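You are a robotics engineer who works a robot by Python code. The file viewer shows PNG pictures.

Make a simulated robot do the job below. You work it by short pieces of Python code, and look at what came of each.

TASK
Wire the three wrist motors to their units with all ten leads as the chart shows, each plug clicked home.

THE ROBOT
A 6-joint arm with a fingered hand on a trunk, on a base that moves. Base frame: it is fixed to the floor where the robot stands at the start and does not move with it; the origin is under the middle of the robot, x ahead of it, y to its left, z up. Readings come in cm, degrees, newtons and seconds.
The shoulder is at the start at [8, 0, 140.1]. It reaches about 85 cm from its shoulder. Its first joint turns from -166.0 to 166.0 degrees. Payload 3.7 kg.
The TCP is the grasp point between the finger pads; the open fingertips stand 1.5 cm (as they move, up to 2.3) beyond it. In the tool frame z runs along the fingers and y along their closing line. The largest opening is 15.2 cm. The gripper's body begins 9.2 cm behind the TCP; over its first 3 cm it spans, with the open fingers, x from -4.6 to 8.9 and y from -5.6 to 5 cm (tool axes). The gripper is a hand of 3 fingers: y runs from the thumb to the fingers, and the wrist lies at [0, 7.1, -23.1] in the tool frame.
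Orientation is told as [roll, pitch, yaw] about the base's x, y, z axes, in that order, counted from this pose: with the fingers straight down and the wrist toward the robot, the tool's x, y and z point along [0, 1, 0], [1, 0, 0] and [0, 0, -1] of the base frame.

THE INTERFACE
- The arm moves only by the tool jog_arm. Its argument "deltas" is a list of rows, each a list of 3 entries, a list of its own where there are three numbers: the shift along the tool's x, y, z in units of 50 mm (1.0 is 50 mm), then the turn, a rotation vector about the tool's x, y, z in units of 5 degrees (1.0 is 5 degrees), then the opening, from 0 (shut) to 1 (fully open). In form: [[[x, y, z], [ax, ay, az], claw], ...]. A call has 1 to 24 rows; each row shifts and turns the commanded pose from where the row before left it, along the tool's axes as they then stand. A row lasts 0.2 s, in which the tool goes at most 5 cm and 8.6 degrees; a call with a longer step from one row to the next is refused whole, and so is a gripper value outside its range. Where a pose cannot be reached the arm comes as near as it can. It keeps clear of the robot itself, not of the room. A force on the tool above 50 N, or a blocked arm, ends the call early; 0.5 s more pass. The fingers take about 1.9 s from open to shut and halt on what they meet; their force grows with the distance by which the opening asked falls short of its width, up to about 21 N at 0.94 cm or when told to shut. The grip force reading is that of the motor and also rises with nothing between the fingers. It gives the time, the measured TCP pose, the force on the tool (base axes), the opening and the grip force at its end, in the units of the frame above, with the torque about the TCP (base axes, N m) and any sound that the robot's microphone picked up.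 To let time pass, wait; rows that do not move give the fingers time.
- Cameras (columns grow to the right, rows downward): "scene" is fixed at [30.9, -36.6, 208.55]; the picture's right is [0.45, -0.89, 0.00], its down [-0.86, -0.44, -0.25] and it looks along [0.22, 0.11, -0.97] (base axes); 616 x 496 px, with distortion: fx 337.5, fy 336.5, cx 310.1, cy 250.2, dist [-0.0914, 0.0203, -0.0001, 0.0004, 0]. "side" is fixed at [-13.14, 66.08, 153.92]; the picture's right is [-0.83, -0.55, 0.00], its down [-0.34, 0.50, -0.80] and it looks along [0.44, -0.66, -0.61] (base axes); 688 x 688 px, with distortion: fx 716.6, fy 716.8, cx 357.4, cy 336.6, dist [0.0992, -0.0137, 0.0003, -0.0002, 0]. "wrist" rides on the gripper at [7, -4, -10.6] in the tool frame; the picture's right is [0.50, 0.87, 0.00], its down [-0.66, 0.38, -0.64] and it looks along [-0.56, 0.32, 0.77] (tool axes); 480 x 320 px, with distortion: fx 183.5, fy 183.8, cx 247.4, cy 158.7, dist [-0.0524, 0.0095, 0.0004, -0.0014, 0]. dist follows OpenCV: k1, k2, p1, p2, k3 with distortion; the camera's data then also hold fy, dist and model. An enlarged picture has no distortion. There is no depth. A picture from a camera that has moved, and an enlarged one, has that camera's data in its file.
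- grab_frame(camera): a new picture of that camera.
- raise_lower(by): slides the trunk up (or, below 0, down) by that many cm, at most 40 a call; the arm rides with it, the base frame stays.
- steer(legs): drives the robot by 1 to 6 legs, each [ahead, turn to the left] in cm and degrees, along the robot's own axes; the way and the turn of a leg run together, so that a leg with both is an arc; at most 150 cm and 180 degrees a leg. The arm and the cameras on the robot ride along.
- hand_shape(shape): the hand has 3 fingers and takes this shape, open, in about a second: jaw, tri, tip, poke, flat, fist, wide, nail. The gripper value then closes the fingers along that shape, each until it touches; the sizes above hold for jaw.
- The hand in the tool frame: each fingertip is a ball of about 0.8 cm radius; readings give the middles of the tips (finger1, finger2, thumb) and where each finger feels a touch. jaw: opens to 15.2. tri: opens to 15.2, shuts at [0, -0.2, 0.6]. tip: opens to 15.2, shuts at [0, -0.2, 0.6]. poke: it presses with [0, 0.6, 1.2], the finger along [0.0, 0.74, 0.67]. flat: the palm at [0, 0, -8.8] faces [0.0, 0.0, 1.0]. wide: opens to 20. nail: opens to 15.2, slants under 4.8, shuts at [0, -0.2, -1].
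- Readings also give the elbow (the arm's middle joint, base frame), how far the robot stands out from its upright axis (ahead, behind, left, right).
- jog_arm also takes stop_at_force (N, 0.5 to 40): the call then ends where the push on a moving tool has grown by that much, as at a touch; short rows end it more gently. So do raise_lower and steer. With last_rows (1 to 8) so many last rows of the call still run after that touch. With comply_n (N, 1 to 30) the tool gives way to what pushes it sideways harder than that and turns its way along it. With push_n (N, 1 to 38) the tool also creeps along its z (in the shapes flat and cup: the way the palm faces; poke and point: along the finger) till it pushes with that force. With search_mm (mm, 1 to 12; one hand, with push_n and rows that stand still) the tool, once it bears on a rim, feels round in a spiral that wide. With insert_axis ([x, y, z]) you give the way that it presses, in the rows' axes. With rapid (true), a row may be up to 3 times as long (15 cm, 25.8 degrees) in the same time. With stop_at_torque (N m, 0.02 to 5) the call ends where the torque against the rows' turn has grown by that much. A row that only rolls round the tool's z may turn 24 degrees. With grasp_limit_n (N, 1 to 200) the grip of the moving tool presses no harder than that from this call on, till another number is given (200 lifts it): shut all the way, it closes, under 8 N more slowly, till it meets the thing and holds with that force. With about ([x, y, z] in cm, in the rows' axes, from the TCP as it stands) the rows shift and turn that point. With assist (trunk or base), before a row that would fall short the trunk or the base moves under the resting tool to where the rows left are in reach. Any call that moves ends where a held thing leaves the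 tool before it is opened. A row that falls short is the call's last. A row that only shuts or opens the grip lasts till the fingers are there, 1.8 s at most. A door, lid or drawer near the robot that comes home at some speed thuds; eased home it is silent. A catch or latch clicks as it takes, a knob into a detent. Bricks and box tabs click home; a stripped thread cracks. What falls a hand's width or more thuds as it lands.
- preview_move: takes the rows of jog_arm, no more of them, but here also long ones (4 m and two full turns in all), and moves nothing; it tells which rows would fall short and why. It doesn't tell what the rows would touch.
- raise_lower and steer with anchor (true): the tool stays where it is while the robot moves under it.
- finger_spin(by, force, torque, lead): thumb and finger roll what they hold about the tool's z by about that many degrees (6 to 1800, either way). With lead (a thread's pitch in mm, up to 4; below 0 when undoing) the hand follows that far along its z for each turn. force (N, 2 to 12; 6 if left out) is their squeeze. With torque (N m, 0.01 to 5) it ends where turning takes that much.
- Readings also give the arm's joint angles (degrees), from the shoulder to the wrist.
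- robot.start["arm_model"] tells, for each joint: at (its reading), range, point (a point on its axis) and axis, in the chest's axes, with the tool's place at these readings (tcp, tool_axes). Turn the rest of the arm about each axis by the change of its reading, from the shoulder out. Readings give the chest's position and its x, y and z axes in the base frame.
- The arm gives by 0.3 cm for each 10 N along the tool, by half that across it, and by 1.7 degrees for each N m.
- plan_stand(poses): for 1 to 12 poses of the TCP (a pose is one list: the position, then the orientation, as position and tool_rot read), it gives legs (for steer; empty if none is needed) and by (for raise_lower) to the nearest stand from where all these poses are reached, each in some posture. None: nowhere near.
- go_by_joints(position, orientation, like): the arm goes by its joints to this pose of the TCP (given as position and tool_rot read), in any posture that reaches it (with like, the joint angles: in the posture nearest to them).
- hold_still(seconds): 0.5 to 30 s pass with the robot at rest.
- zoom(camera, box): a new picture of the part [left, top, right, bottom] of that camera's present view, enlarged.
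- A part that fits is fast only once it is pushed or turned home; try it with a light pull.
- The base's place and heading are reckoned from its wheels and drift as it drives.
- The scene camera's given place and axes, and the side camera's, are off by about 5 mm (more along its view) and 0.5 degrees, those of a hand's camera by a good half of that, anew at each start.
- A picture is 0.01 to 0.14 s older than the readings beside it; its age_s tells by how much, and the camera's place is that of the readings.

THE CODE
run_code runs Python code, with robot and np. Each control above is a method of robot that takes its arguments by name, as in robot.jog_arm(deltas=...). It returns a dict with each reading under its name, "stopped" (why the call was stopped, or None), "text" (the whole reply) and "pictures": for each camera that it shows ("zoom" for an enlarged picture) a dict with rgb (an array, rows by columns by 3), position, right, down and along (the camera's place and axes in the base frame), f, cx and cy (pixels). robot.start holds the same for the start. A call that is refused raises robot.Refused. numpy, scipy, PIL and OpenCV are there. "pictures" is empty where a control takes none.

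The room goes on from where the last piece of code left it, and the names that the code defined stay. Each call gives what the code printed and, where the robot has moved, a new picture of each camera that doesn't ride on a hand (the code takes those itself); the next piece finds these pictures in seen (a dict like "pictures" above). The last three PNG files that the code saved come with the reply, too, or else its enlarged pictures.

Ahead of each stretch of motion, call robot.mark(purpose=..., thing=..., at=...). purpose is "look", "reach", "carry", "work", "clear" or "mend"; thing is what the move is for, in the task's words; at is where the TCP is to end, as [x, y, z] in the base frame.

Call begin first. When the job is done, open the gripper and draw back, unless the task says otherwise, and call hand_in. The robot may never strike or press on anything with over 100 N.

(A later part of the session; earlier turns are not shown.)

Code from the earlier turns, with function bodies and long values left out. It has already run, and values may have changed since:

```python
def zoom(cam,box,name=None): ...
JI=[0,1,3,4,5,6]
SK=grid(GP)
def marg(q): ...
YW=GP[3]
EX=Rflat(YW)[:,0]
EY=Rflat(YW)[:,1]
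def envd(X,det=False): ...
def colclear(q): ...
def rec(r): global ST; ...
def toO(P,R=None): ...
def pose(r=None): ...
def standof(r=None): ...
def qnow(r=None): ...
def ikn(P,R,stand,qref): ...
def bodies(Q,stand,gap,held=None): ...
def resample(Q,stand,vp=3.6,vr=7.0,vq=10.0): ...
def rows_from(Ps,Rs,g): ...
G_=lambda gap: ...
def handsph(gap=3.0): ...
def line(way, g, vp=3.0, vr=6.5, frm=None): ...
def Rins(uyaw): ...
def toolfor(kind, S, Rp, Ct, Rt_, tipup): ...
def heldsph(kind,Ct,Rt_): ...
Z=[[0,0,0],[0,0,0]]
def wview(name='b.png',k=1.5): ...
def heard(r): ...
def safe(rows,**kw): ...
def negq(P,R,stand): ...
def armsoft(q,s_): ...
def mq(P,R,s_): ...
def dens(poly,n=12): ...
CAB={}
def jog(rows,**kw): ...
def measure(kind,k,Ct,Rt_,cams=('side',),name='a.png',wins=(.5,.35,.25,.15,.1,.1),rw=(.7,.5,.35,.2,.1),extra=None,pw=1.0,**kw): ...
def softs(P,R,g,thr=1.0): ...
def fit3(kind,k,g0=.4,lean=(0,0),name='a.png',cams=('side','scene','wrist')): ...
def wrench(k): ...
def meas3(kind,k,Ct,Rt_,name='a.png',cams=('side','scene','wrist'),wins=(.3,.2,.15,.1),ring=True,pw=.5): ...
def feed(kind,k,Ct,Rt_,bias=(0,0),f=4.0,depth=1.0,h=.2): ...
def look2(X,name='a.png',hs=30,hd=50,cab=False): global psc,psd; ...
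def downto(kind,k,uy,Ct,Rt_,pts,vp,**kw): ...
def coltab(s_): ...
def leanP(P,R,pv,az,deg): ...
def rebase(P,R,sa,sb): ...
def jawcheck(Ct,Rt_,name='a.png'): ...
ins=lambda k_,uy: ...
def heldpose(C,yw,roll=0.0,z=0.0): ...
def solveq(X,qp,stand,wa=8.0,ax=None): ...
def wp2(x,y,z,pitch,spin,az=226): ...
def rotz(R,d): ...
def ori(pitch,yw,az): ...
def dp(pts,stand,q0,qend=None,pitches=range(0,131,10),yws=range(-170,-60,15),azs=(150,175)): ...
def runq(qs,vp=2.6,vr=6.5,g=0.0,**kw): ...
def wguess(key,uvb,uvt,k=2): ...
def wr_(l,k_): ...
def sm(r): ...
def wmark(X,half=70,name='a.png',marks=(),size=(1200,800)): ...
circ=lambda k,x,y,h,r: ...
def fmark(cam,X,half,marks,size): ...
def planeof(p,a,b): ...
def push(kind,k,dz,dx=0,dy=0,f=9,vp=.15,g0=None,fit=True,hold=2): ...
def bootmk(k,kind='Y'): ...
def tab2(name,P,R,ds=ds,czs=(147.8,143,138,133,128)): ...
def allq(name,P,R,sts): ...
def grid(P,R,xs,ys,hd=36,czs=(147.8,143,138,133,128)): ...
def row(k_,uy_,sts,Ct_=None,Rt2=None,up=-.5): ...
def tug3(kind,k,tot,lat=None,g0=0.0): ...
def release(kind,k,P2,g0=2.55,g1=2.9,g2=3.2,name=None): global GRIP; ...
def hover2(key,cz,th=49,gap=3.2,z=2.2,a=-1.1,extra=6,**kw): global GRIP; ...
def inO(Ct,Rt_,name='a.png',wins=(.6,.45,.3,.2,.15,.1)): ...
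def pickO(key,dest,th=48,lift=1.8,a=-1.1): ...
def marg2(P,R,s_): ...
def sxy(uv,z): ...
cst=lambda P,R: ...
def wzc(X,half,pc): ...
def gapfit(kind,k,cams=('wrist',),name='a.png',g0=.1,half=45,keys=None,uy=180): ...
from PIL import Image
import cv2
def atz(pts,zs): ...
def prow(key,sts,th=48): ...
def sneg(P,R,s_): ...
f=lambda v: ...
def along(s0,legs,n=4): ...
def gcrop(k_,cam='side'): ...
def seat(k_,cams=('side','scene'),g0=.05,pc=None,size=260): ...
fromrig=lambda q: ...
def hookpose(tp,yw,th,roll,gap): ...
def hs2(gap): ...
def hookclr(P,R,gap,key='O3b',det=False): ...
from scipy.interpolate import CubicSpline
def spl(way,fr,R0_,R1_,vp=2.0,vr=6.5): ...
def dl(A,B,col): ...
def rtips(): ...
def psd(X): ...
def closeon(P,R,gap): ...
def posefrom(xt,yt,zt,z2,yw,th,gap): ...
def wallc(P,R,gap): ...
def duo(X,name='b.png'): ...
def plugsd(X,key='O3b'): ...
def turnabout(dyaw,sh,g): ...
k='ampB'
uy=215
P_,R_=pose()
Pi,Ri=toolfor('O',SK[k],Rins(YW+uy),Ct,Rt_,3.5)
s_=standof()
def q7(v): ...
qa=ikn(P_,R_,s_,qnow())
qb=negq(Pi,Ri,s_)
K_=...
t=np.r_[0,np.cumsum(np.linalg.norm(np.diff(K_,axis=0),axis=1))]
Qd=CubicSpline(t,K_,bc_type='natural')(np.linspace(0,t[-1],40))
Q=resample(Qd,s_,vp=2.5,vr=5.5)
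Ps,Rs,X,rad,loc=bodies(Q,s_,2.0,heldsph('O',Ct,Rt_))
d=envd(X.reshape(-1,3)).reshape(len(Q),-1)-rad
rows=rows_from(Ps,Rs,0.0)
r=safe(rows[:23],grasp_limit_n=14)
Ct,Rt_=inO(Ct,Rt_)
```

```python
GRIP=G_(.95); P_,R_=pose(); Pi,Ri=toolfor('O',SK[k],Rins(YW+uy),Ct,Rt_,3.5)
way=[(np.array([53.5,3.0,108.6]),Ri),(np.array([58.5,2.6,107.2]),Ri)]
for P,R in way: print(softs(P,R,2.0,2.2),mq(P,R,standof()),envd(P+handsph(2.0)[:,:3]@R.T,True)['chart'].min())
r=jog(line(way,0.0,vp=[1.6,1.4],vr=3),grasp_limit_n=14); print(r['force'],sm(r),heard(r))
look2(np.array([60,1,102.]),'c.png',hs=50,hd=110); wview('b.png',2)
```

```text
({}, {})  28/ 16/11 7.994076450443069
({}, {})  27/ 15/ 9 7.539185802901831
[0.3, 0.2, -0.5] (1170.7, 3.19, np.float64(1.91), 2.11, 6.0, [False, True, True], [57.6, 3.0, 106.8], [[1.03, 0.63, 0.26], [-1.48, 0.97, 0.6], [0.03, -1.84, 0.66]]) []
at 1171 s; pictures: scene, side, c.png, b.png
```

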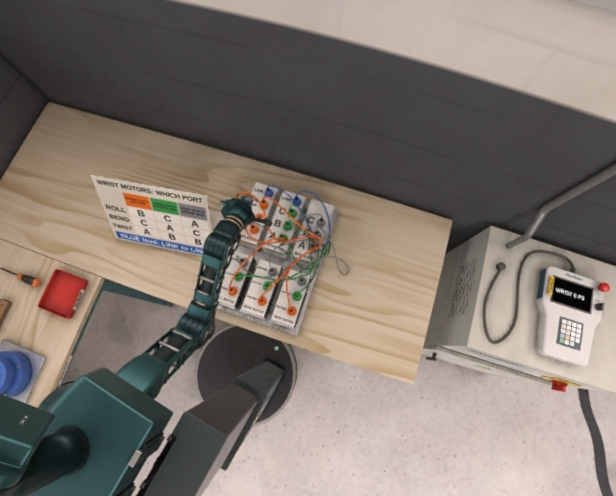

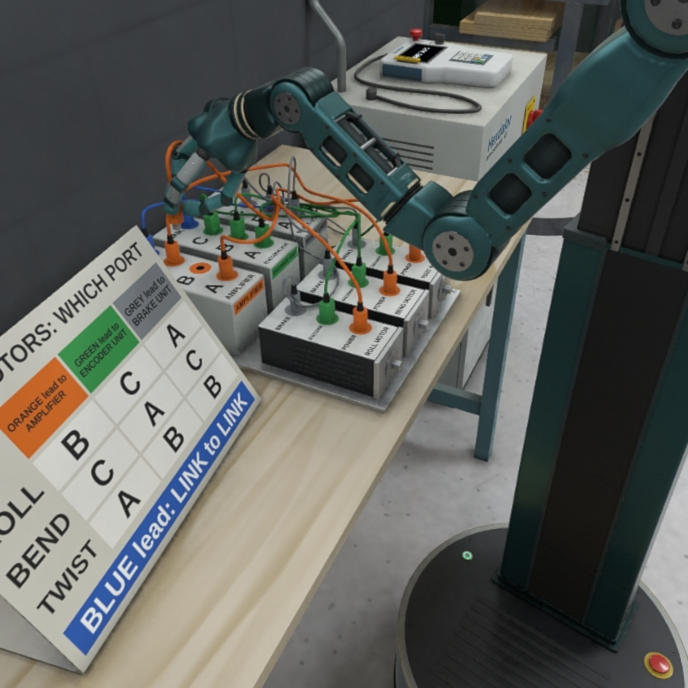

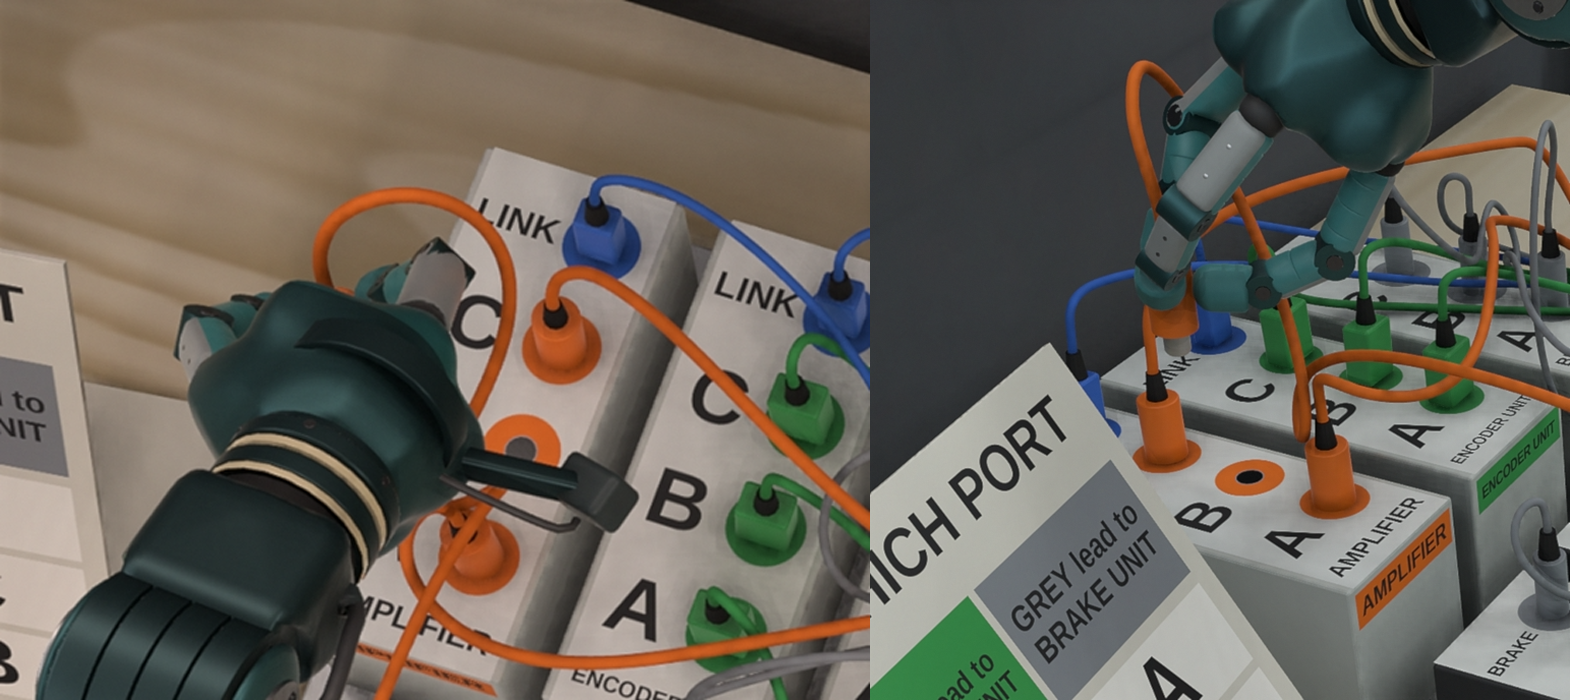

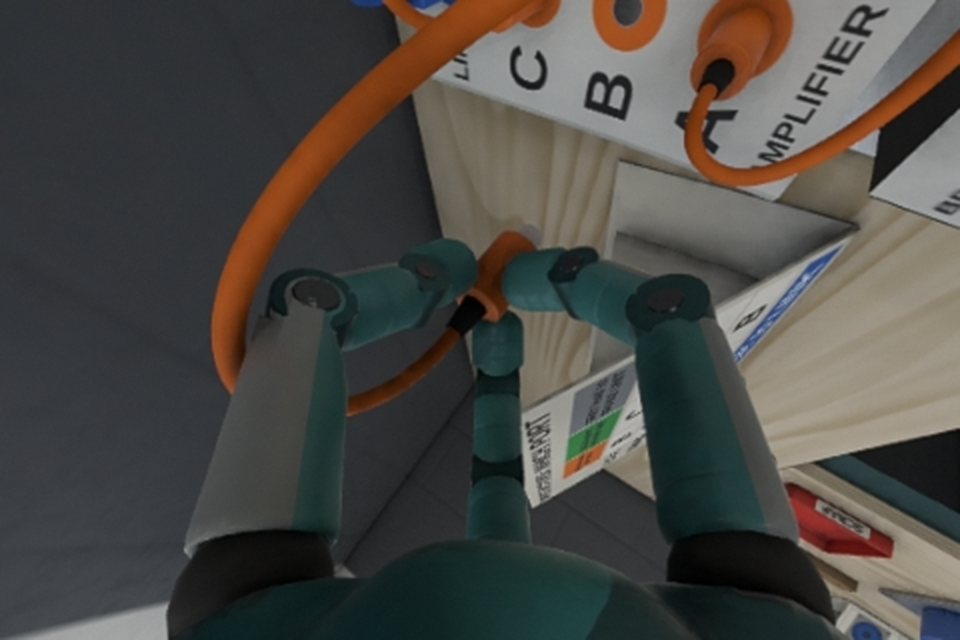

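```python
Ct,Rt_=inO(Ct,Rt_,name='b.png')
Ct3,Rt3=measure('O',k,Ct,Rt_,pw=0,name='a.png'); print(ST.get('touch'),ST['fingertips'],ST['finger_force'])
```

```text
in hand [-0.06  0.05  1.71] (0.01, 101, 112, [112], []) theta 52.7 side 1.5 roll 1.1 tips(a,s,u) [[-0.4, 0.07, 1.86], [-1.3, -1.54, 0.09], [-1.4, 1.64, -0.08]]
theta 52.7 side 1.5 roll -1.2 tips(a,s,u) [[-0.4, -0.01, 1.86], [-1.3, -1.55, 0.03], [-1.4, 1.64, -0.02]] [None, ([-1.35, -0.92, -0.11], -7), ([-1.47, 0.99, -0.06], -3)]
rings {'ampA': 40, 'ampB': 43} res 0.004 seen-read [-0.02  0.21 -0.09] rot [-0.03 -0.14 -0.33]
(0.013, 170, 189, [108, 81], [[0.0, 0.0]])
tip-socket (rig) [-1.15  4.97  9.68] lean 1.4 1.6 u yaw 35.3
theta 52.8 side 1.7 roll -1.3 tips(a,s,u) [[-0.34, -0.06, 1.78], [-1.23, -1.6, -0.06], [-1.34, 1.59, -0.1]] 6.0
[None, [-1.29, 0.36, 0.67], [-0.36, -1.31, 0.61]] [[1.03, 0.63, 0.26], [-1.48, 0.97, 0.6], [0.03, -1.84, 0.66]] 6.0
at 1171 s; pictures: b.png, a.png
```

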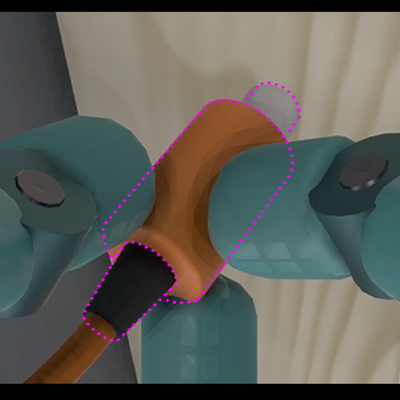

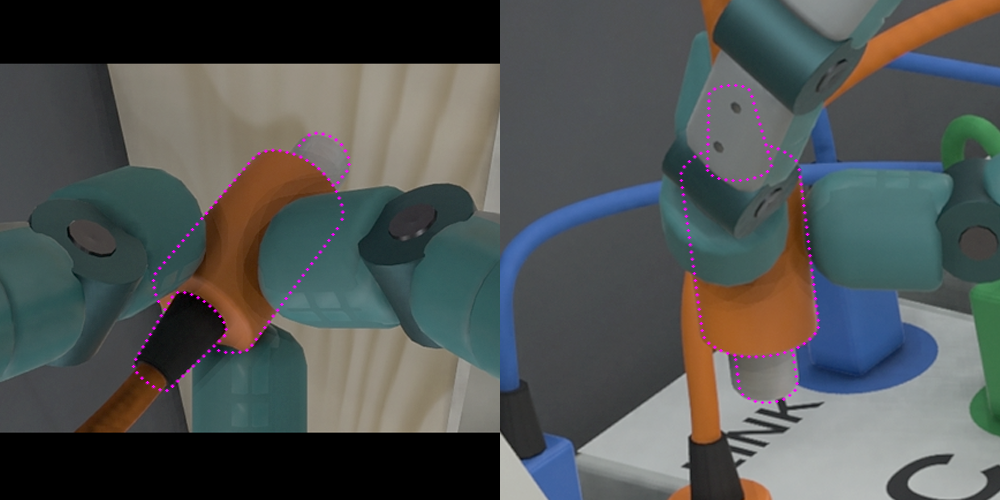

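```python
Ct,Rt_=Ct3,Rt3; Pi,Ri=toolfor('O',SK[k],Rins(YW+uy),Ct,Rt_,4.5); P_,R_=pose(); print(Pi)
way=[(P_+(Pi-P_)*[.55,.55,.3],Ri),(P_+(Pi-P_)*[.9,.9,.68],Ri),(Pi,Ri)]
for P,R in way: print(softs(P,R,2.0,2.0),mq(P,R,standof()))
r=jog(line(way,0.0,vp=[1.3,1.1,.8],vr=3),stop_at_force=3.5); print(r['force'],sm(r),heard(r))
look2(np.array([60,-3,101.]),'c.png',hs=45,hd=100); wview('b.png',2)
```

```text
[ 60.58  -1.92 101.97]
({}, {})  23/ 15/ 8
({}, {})  20/ 14/ 8
({'O1': (1.4, 1), 'O2': (1.5, 13)}, {})  19/ 14/ 7
[-0.3, -0.1, 0.3] (1174.7, 3.19, np.float64(1.98), 2.04, 5.7, [True, True, True], [59.6, -1.5, 101.6], [[0.83, 0.47, 0.17], [-1.53, 0.94, 0.61], [0.03, -1.84, 0.66]]) []
at 1175 s; pictures: scene, side, c.png, b.png
```

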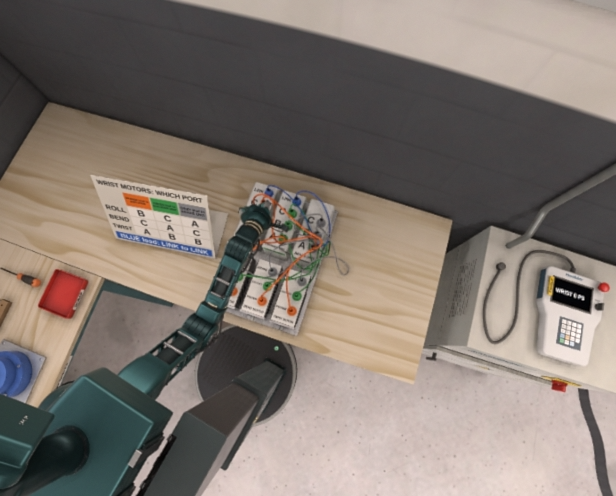

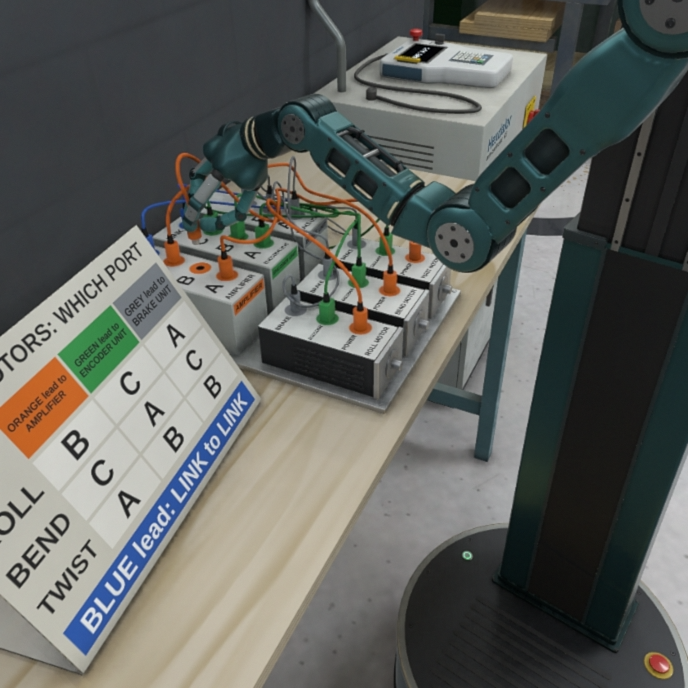

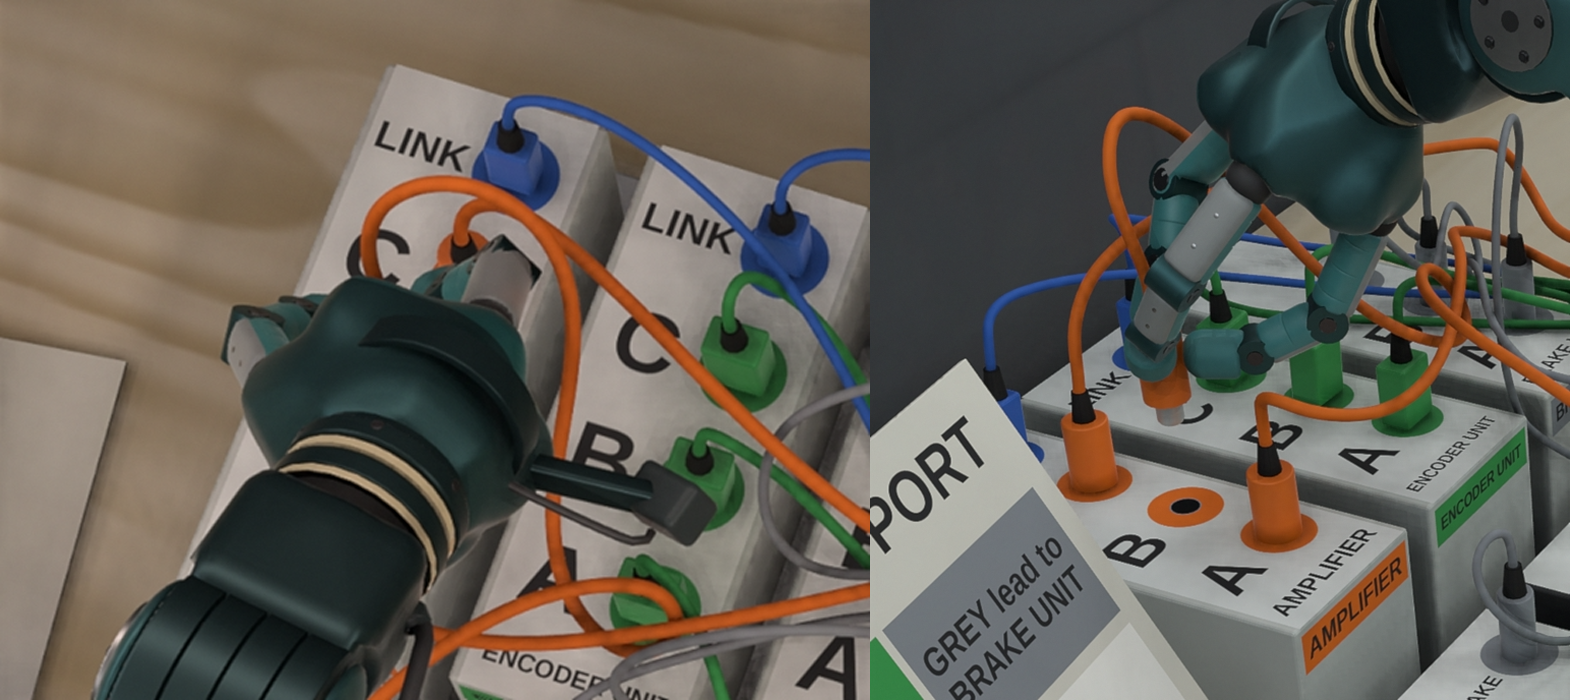

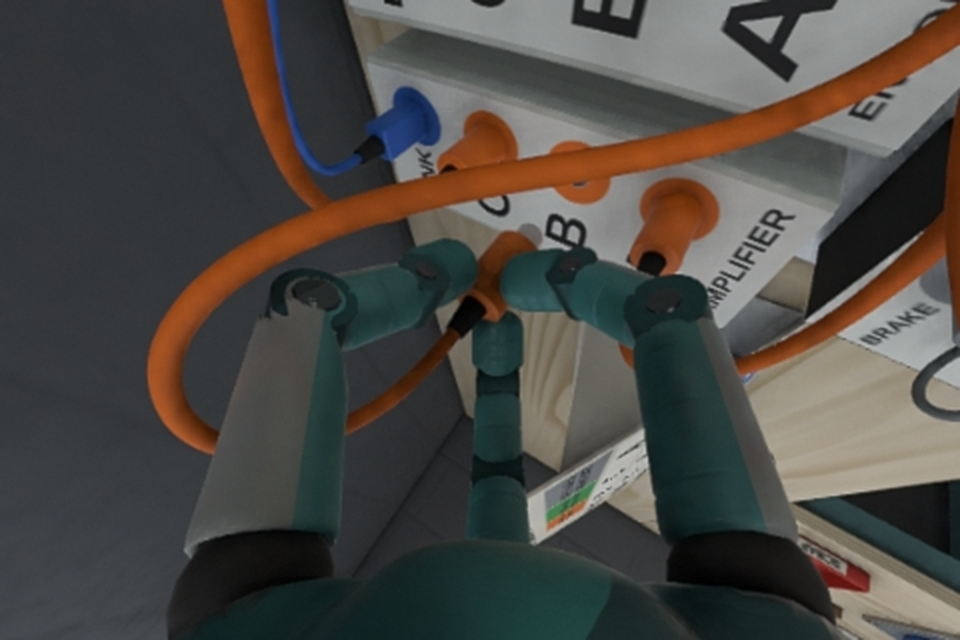

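```python
Ct,Rt_=inO(Ct,Rt_,name='c.png'); Ct,Rt_=measure('O',k,Ct,Rt_,pw=0,name='a.png')
for h in (2.5,.5,-1.2):
    P,R=toolfor('O',SK[k],Rins(YW+uy),Ct,Rt_,h); print(h,softs(P,R,2.0,1.2),mq(P,R,standof()))
```

```text
in hand [-0.07  0.06  1.74] (0.01, 96, 105, [105], []) theta 51.4 side 0.5 roll -1.4 tips(a,s,u) [[-0.62, 0.05, 1.75], [-1.39, -1.5, 0.02], [-1.4, 1.68, 0.04]]
theta 51.4 side 0.5 roll -0.4 tips(a,s,u) [[-0.62, 0.08, 1.75], [-1.39, -1.5, 0.05], [-1.4, 1.68, 0.01]] [([-0.32, 0.32, 0.96], 71), ([-1.47, -0.93, -0.01], -1), ([-1.46, 1.05, -0.02], -1)]
rings {'ampA': 56, 'ampB': 49, 'ampC': 39, 'ampL': 56} res 0.004 seen-read [-0.02 -0.   -0.06] rot [-0.14 -0.28 -0.19]
(0.017, 162, 184, [102, 82], [[0.0, 0.0]])
tip-socket (rig) [-0.04  0.04  4.4 ] lean -0.4 -1.1 u yaw 34.2
theta 52.1 side 0.9 roll -0.7 tips(a,s,u) [[-0.56, 0.0, 1.66], [-1.3, -1.57, -0.06], [-1.33, 1.61, -0.08]] 5.7
2.5 ({'O1': (1.1, 1), 'O2': (1.1, 15)}, {'ampA': (1.2, 1)})  17/ 13/ 6
0.5 ({}, {'units': (1.8, 0), 'ampA': (0.8, 1)})  16/ 12/ 5
-1.2 ({'G1': (-0.1, 20), 'O1': (0.4, 20)}, {'units': (0.1, 0), 'ampA': (0.8, 1)})  15/ 11/ 4
at 1175 s; pictures: c.png, a.png
```

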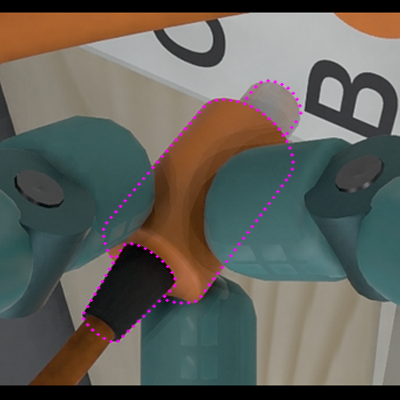

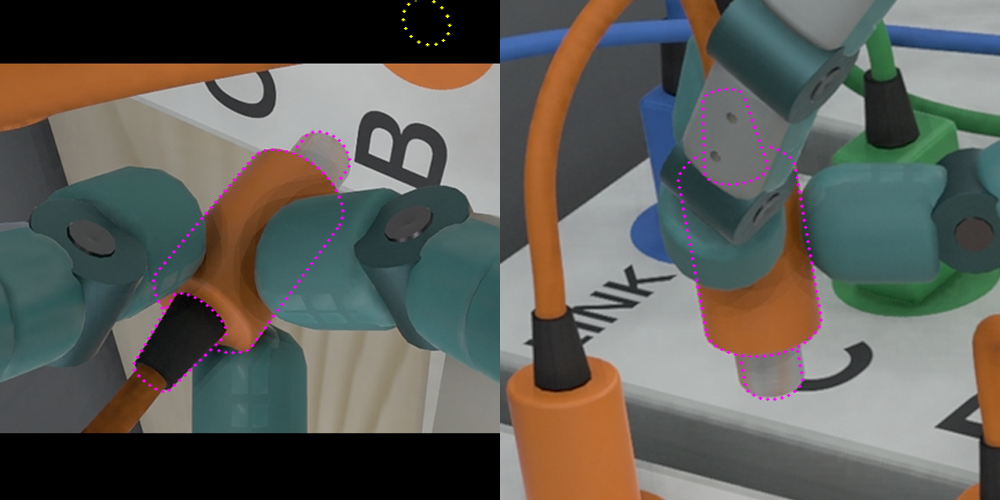

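```python
r=downto('O',k,uy,Ct,Rt_,[(0,0,1.7),(0,0,.5)],[.7,.4],stop_at_force=3.5)
Ct,Rt_=meas3('O',k,Ct,Rt_,name='a.png',cams=('side','wrist')); wview('b.png',2); look2(np.array([58,-6,99.]),'c.png',hs=45,hd=100)
```

```text
[-0.3, 0.1, -0.5] 6.1 3.19 [None, [-1.23, 0.41, 0.57], [-0.28, -1.27, 0.65]] []
rings {'ampA': 31, 'ampB': 47, 'ampC': 38, 'ampL': 44} res 0.004 seen-read [ 0.14 -0.17  0.03] rot [ 0.03  0.01 -0.33]
tip [-0.08 -0.02  0.42] lean [0.4 0.6] (0.016, 143, 165, [65, 100], [[0.01, -0.01]])
theta 51.3 side 0.5 roll -0.4 tips(a,s,u) [[-0.57, 0.05, 1.7], [-1.34, -1.53, 0.0], [-1.36, 1.66, -0.04]]
at 1177 s; pictures: scene, side, a.png, b.png, c.png
```

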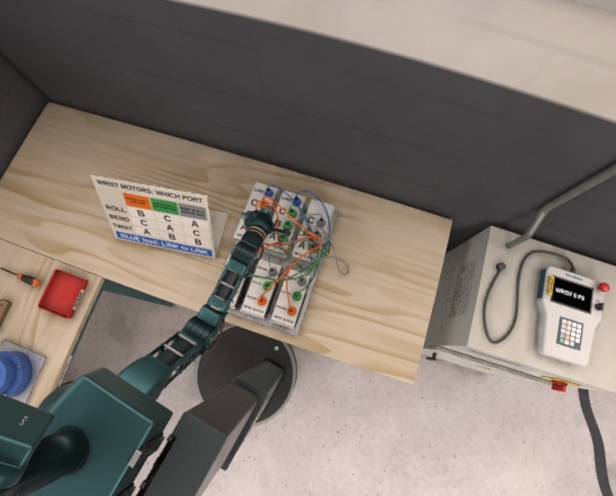

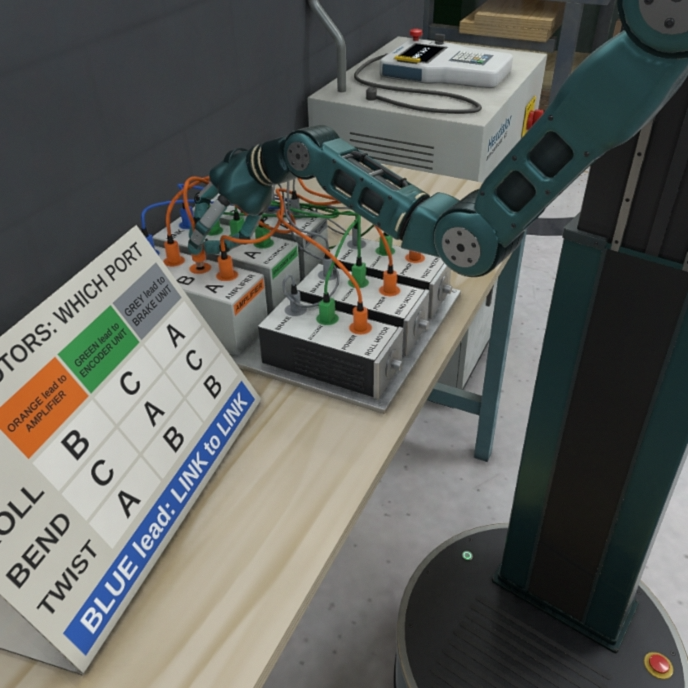

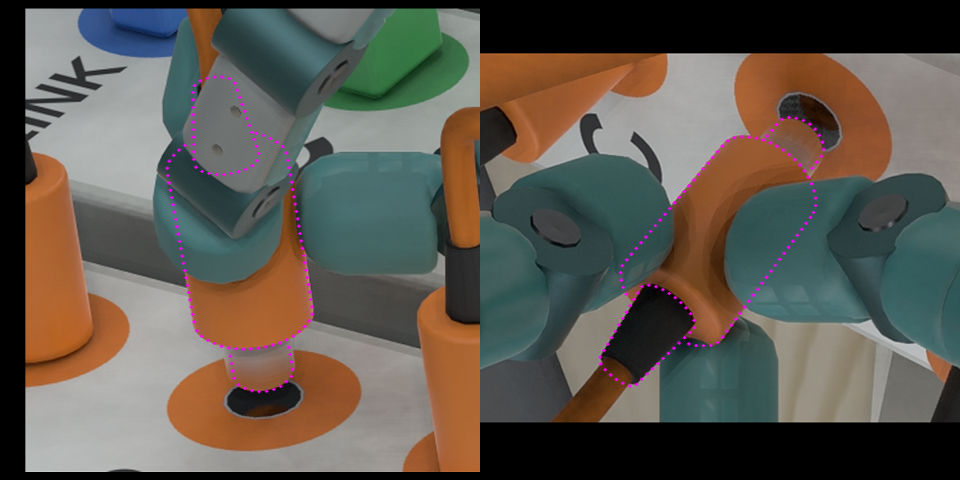

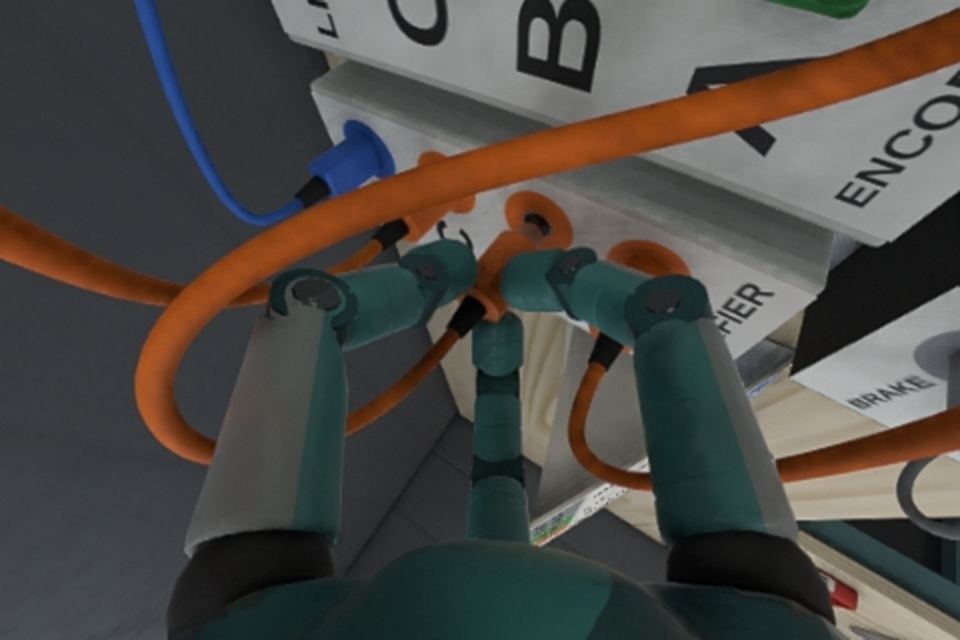

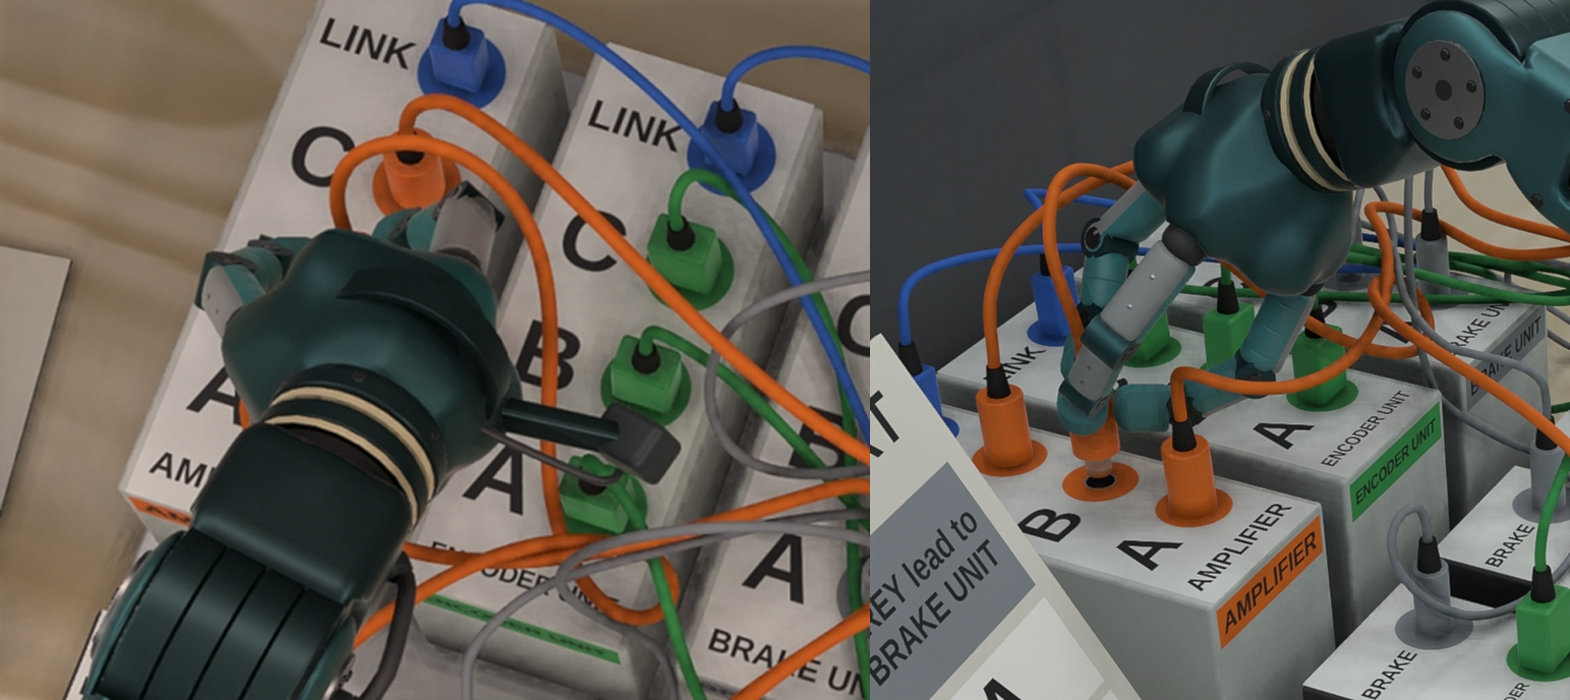

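```python
robot.mark(purpose='work',thing='orange lead',at=toO(toolfor('O',SK[k],Rins(YW+uy),Ct,Rt_,-1.2)[0]).tolist())
e=feed('O',k,Ct,Rt_,f=4,depth=.75,h=.22); C2,R2=fit3('O',k,.5,cams=('side','wrist'))
```

```text
rings {'ampB': 25, 'ampC': 40, 'ampL': 56} res 0.004 seen-read [-0.03  0.19 -0.05] rot [-0.1  -0.37 -0.44]
fed [-0.04  0.03 -0.57] (array([-2.1, -0.9,  3. ]), array([ 2., -2., -3.])) 13.8 3.03 []
rings {'ampA': 10, 'ampB': 14, 'ampC': 40, 'ampL': 55} res 0.004 seen-read [-0.01 -0.02  0.02] rot [-0.19 -0.31 -0.38]
foot [-0.01 -0.01  0.73] lean [-0.  -0.2] (0.015, 136, 151, [58, 93], [[0.01, 0.0]])
theta 52.0 side 0.6 roll -0.5 tips(a,s,u) [[-0.52, 0.01, 1.68], [-1.24, -1.58, 0.07], [-1.26, 1.45, 0.02]] [([0.07, 0.07, 0.84], 85), ([-1.32, -0.94, -0.14], -9), ([-1.33, 1.0, -0.03], -2)]
at 1179 s; pictures: scene, side, a.png
```

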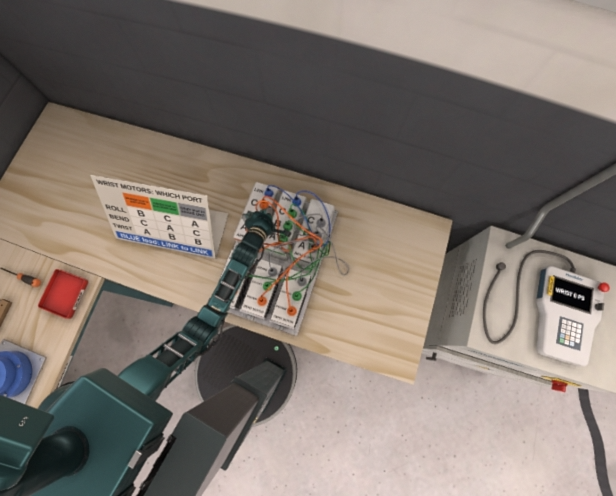

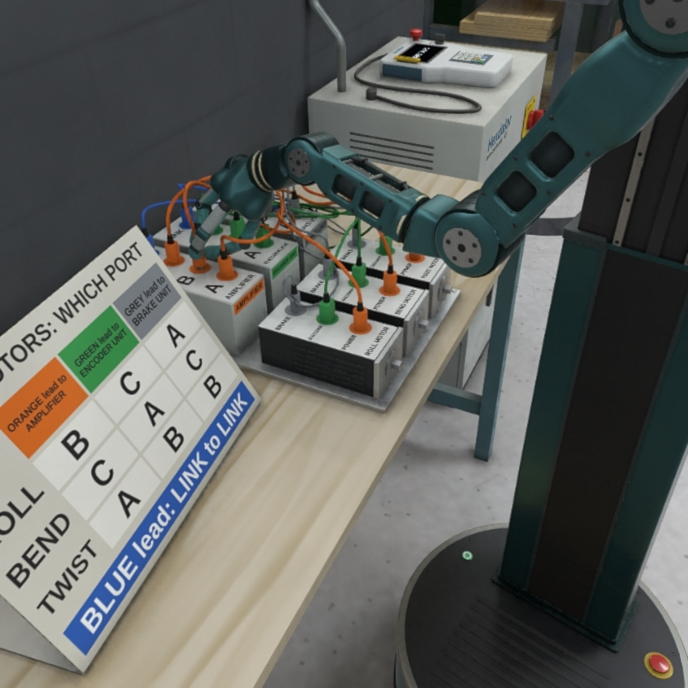

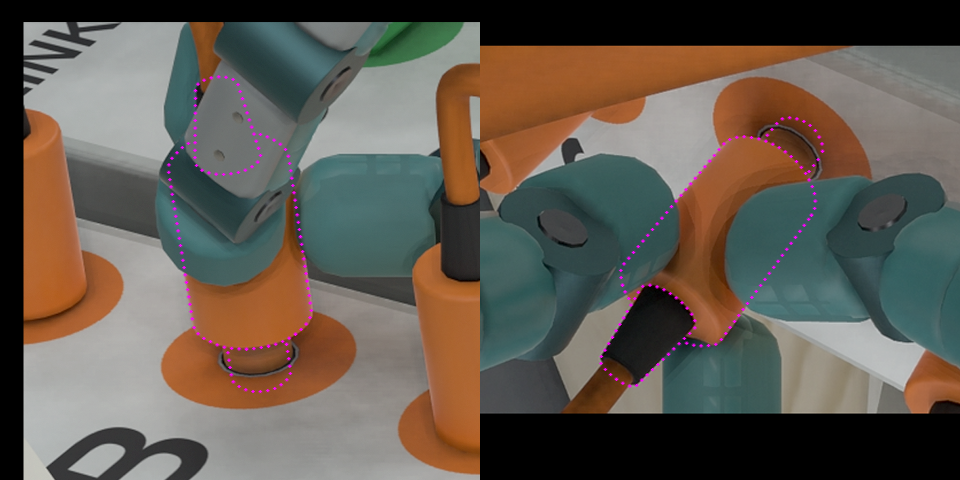

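```python
P_,R_=pose()
r=jog(line([(P_-EX*.05-EY*.02-[0,0,.4],R_),(P_-EX*.07-EY*.03-[0,0,1.55],R_)],0.0,vp=[.2,.15])+[Z+[0.0]]*2,stop_at_force=12,grasp_limit_n=15); print('push',wrench(k),heard(r),sm(r))
C2,R2=fit3('O',k,.0,cams=('side','wrist'))
```

```text
push (array([-2.1, -1.1, 10.2]), array([-3.,  3., -2.])) ['heard: snap'] (1182.2, 3.03, np.float64(1.85), 2.0, 14.6, [True, True, True], [59.4, -1.7, 95.9], [[0.86, 0.39, 0.07], [-1.45, 0.99, 0.57], [0.02, -1.66, 0.62]])
rings {'ampC': 34, 'ampL': 56} res 0.005 seen-read [ 0.07  0.13 -0.2 ] rot [ 0.16 -0.4  -0.49]
foot [-0.  -0.  -0.1] lean [-0.7 -1.4] (0.017, 131, 144, [57, 87], [[-0.0, -0.01]])
theta 52.8 side 1.7 roll -1.3 tips(a,s,u) [[-0.44, 0.01, 1.65], [-1.02, -1.64, -0.04], [-1.1, 1.39, -0.05]] [([0.1, -0.02, 0.78], 89), ([-1.15, -1.0, -0.15], -8), ([-1.18, 0.85, -0.07], -5)]
at 1182 s; pictures: scene, side, a.png
```

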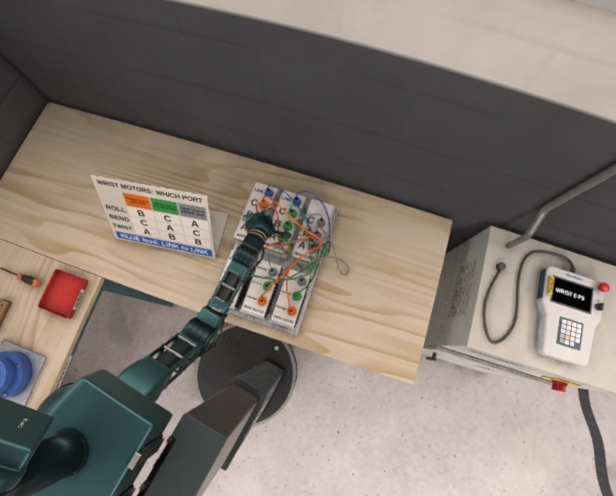

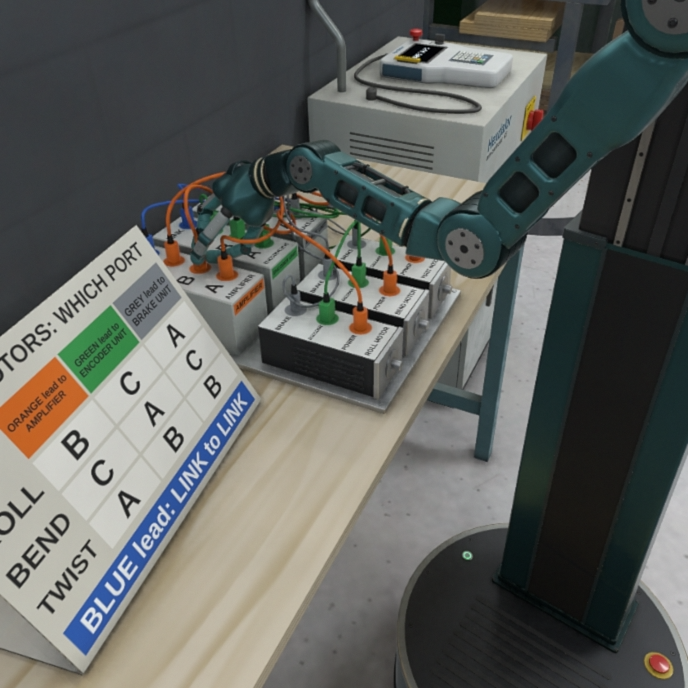

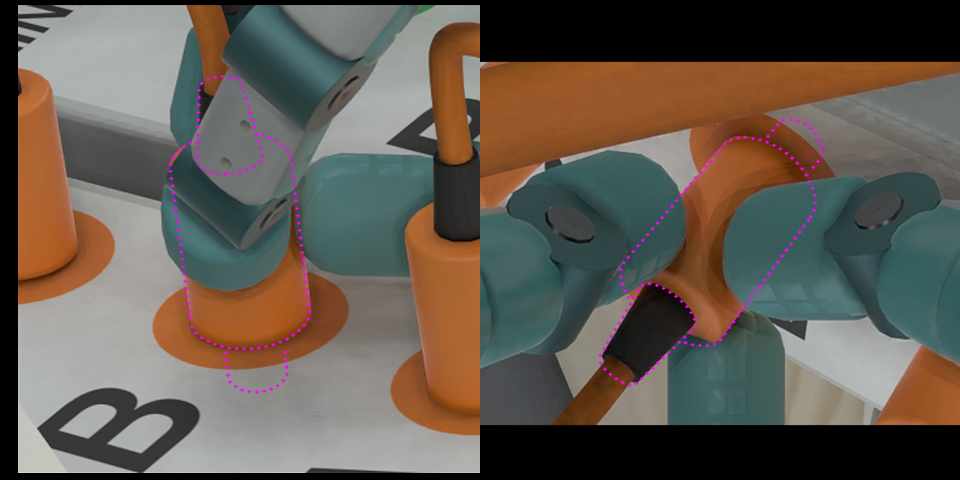

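```python
P_,R_=pose(); F=np.array(ST.get('mean force') or ST['force']); lat=F*[1,1,0]/35
r=jog(line([(P_+lat+[0,0,.58],R_),(P_+lat+[0,0,.9],R_)],0.0,vp=[.3,.17])+[Z+[0.0]]*3); print('tug',wrench(k),heard(r),sm(r))
C2,R2=fit3('O',k,-.05,cams=('side','wrist'))
```

```text
tug (array([ 0.2, -0.7, -0.9]), array([-3.,  3.,  1.])) [] (1184.1, 2.99, np.float64(1.88), 1.92, 10.5, [True, True, True], [59.4, -1.6, 95.9], [[0.85, 0.52, 0.24], [-1.56, 0.88, 0.61], [0.02, -1.66, 0.62]])
rings {'ampB': 8, 'ampC': 35, 'ampL': 56} res 0.005 seen-read [-0.08 -0.09  0.13] rot [-0.09 -0.38 -0.46]
foot [-0.01 -0.   -0.08] lean [-1.2 -0.6] (0.019, 132, 140, [53, 87], [[0.02, -0.01]])
theta 53.4 side 0.4 roll -0.3 tips(a,s,u) [[-0.43, -0.07, 1.65], [-1.26, -1.58, -0.11], [-1.21, 1.41, -0.02]] [([-0.02, 0.04, 0.87], 88), ([-1.24, -1.04, -0.08], -4), ([-1.29, 0.84, -0.11], -7)]
at 1184 s; pictures: scene, side, a.png
```

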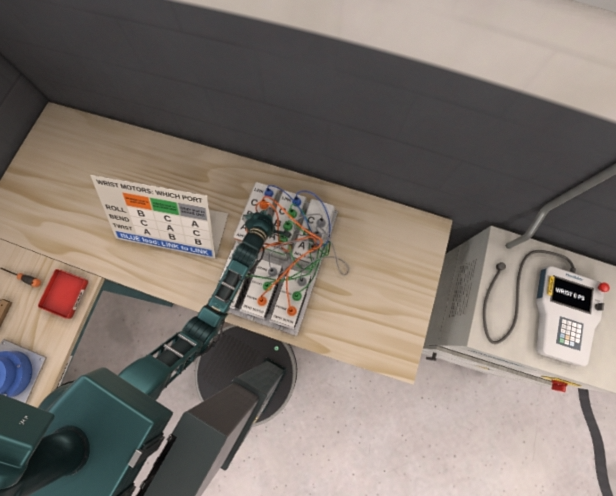

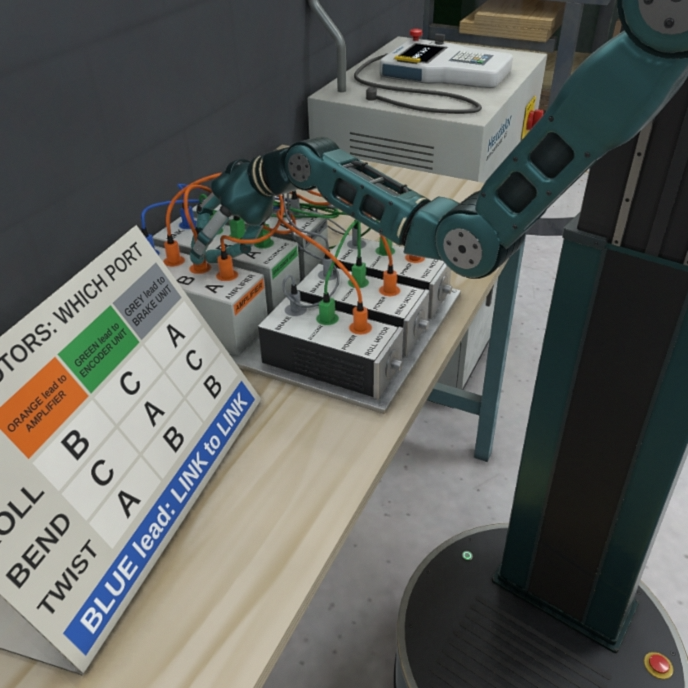

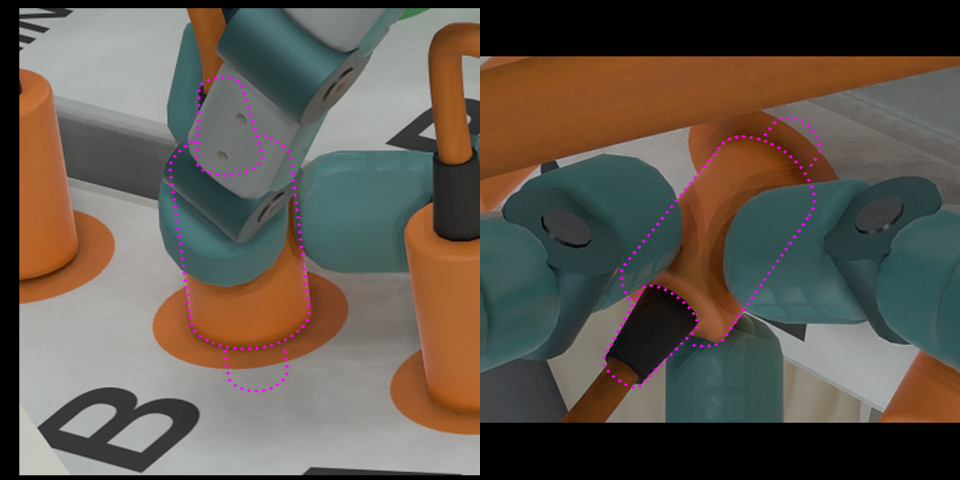

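```python
GRIP=G_(.3); P_,R_=pose()
r=jog([Z+[0.0]]+line([(P_+[0,0,.38],R_)],0.0,vp=.14)+[Z+[0.0]]*3,grasp_limit_n=15); print('tug',wrench(k),heard(r),sm(r))
C2,R2=fit3('O',k,-.05,cams=('side','wrist'))
```

```text
tug (array([-1.5, -0.8, -7.9]), array([-5.,  5.,  0.])) [] (1186.0, 3.0, np.float64(2.02), 1.96, 14.9, [True, True, True], [59.3, -1.5, 96.0], [[0.7, 0.39, 0.04], [-1.56, 0.89, 0.62], [0.02, -1.66, 0.62]])
rings {'ampB': 8, 'ampC': 37, 'ampL': 56} res 0.006 seen-read [ 0.12 -0.17  0.01] rot [ 0.02 -0.35 -0.5 ]
foot [-0.    0.   -0.03] lean [-0.1  0.5] (0.018, 129, 139, [54, 85], [[0.02, -0.01]])
theta 52.2 side -0.0 roll 0.0 tips(a,s,u) [[-0.77, -0.01, 1.67], [-1.36, -1.57, -0.03], [-1.3, 1.43, 0.04]] [([-0.22, 0.06, 0.93], 86), ([-1.46, -1.02, 0.02], 1), ([-1.37, 1.0, 0.05], 3)]
at 1186 s; pictures: scene, side, a.png
```

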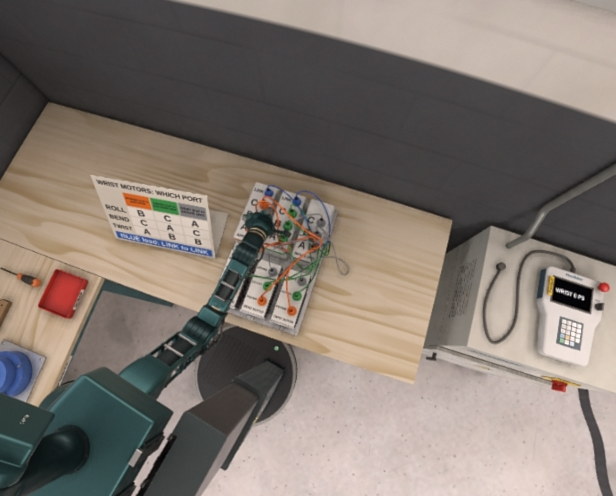

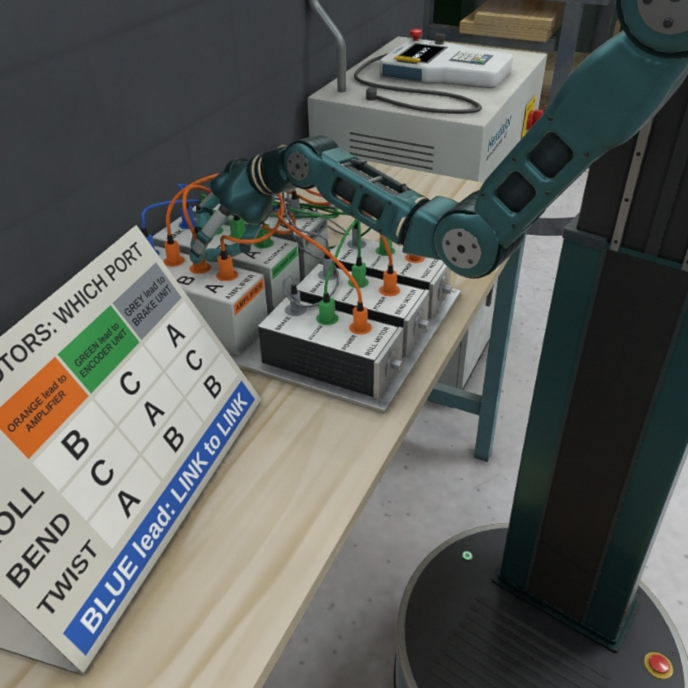

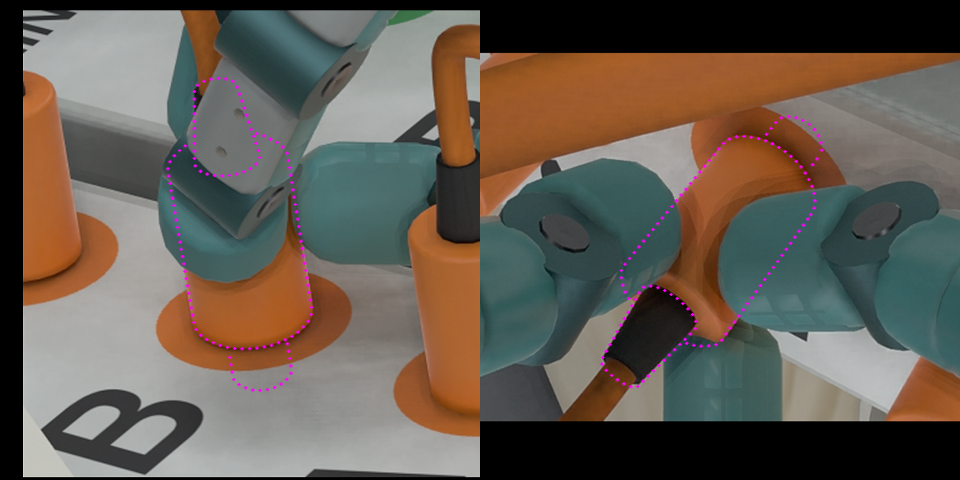

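```python
P_,R_=pose()
r=jog(line([(P_-EX*.05-[0,0,.7],R_),(P_-EX*.08-EY*.03-[0,0,1.3],R_)],0.0,vp=[.35,.2])+[Z+[0.0]]*2); print('seat',wrench(k),heard(r),sm(r))
C2,R2=fit3('O',k,-.08,cams=('side','wrist'),name='a.png'); look2(np.array([56,-7,100.]),'c.png',hs=55,hd=115); wview('b.png',2)
```

```text
seat (array([-4.7, -1.1,  6.1]), array([2., 1., 1.])) [] (1188.3, 3.0, np.float64(1.97), 2.01, 14.9, [True, True, True], [59.3, -1.6, 96.0], [[0.7, 0.39, 0.04], [-1.56, 0.89, 0.62], [0.02, -1.66, 0.62]])
rings {'ampB': 10, 'ampC': 40, 'ampL': 56} res 0.004 seen-read [-0.06  0.07 -0.04] rot [ 0.06 -0.3  -0.42]
foot [-0.01 -0.01 -0.04] lean [-0.9 -0.8] (0.017, 137, 144, [59, 85], [[0.01, -0.0]])
theta 52.6 side 1.0 roll -0.8 tips(a,s,u) [[-0.71, -0.02, 1.7], [-1.25, -1.57, -0.03], [-1.25, 1.43, 0.09]] [([-0.15, -0.04, 0.82], 87), ([-1.26, -0.98, 0.06], 4), ([-1.36, 0.98, -0.01], -1)]
at 1188 s; pictures: scene, side, a.png, c.png, b.png
```

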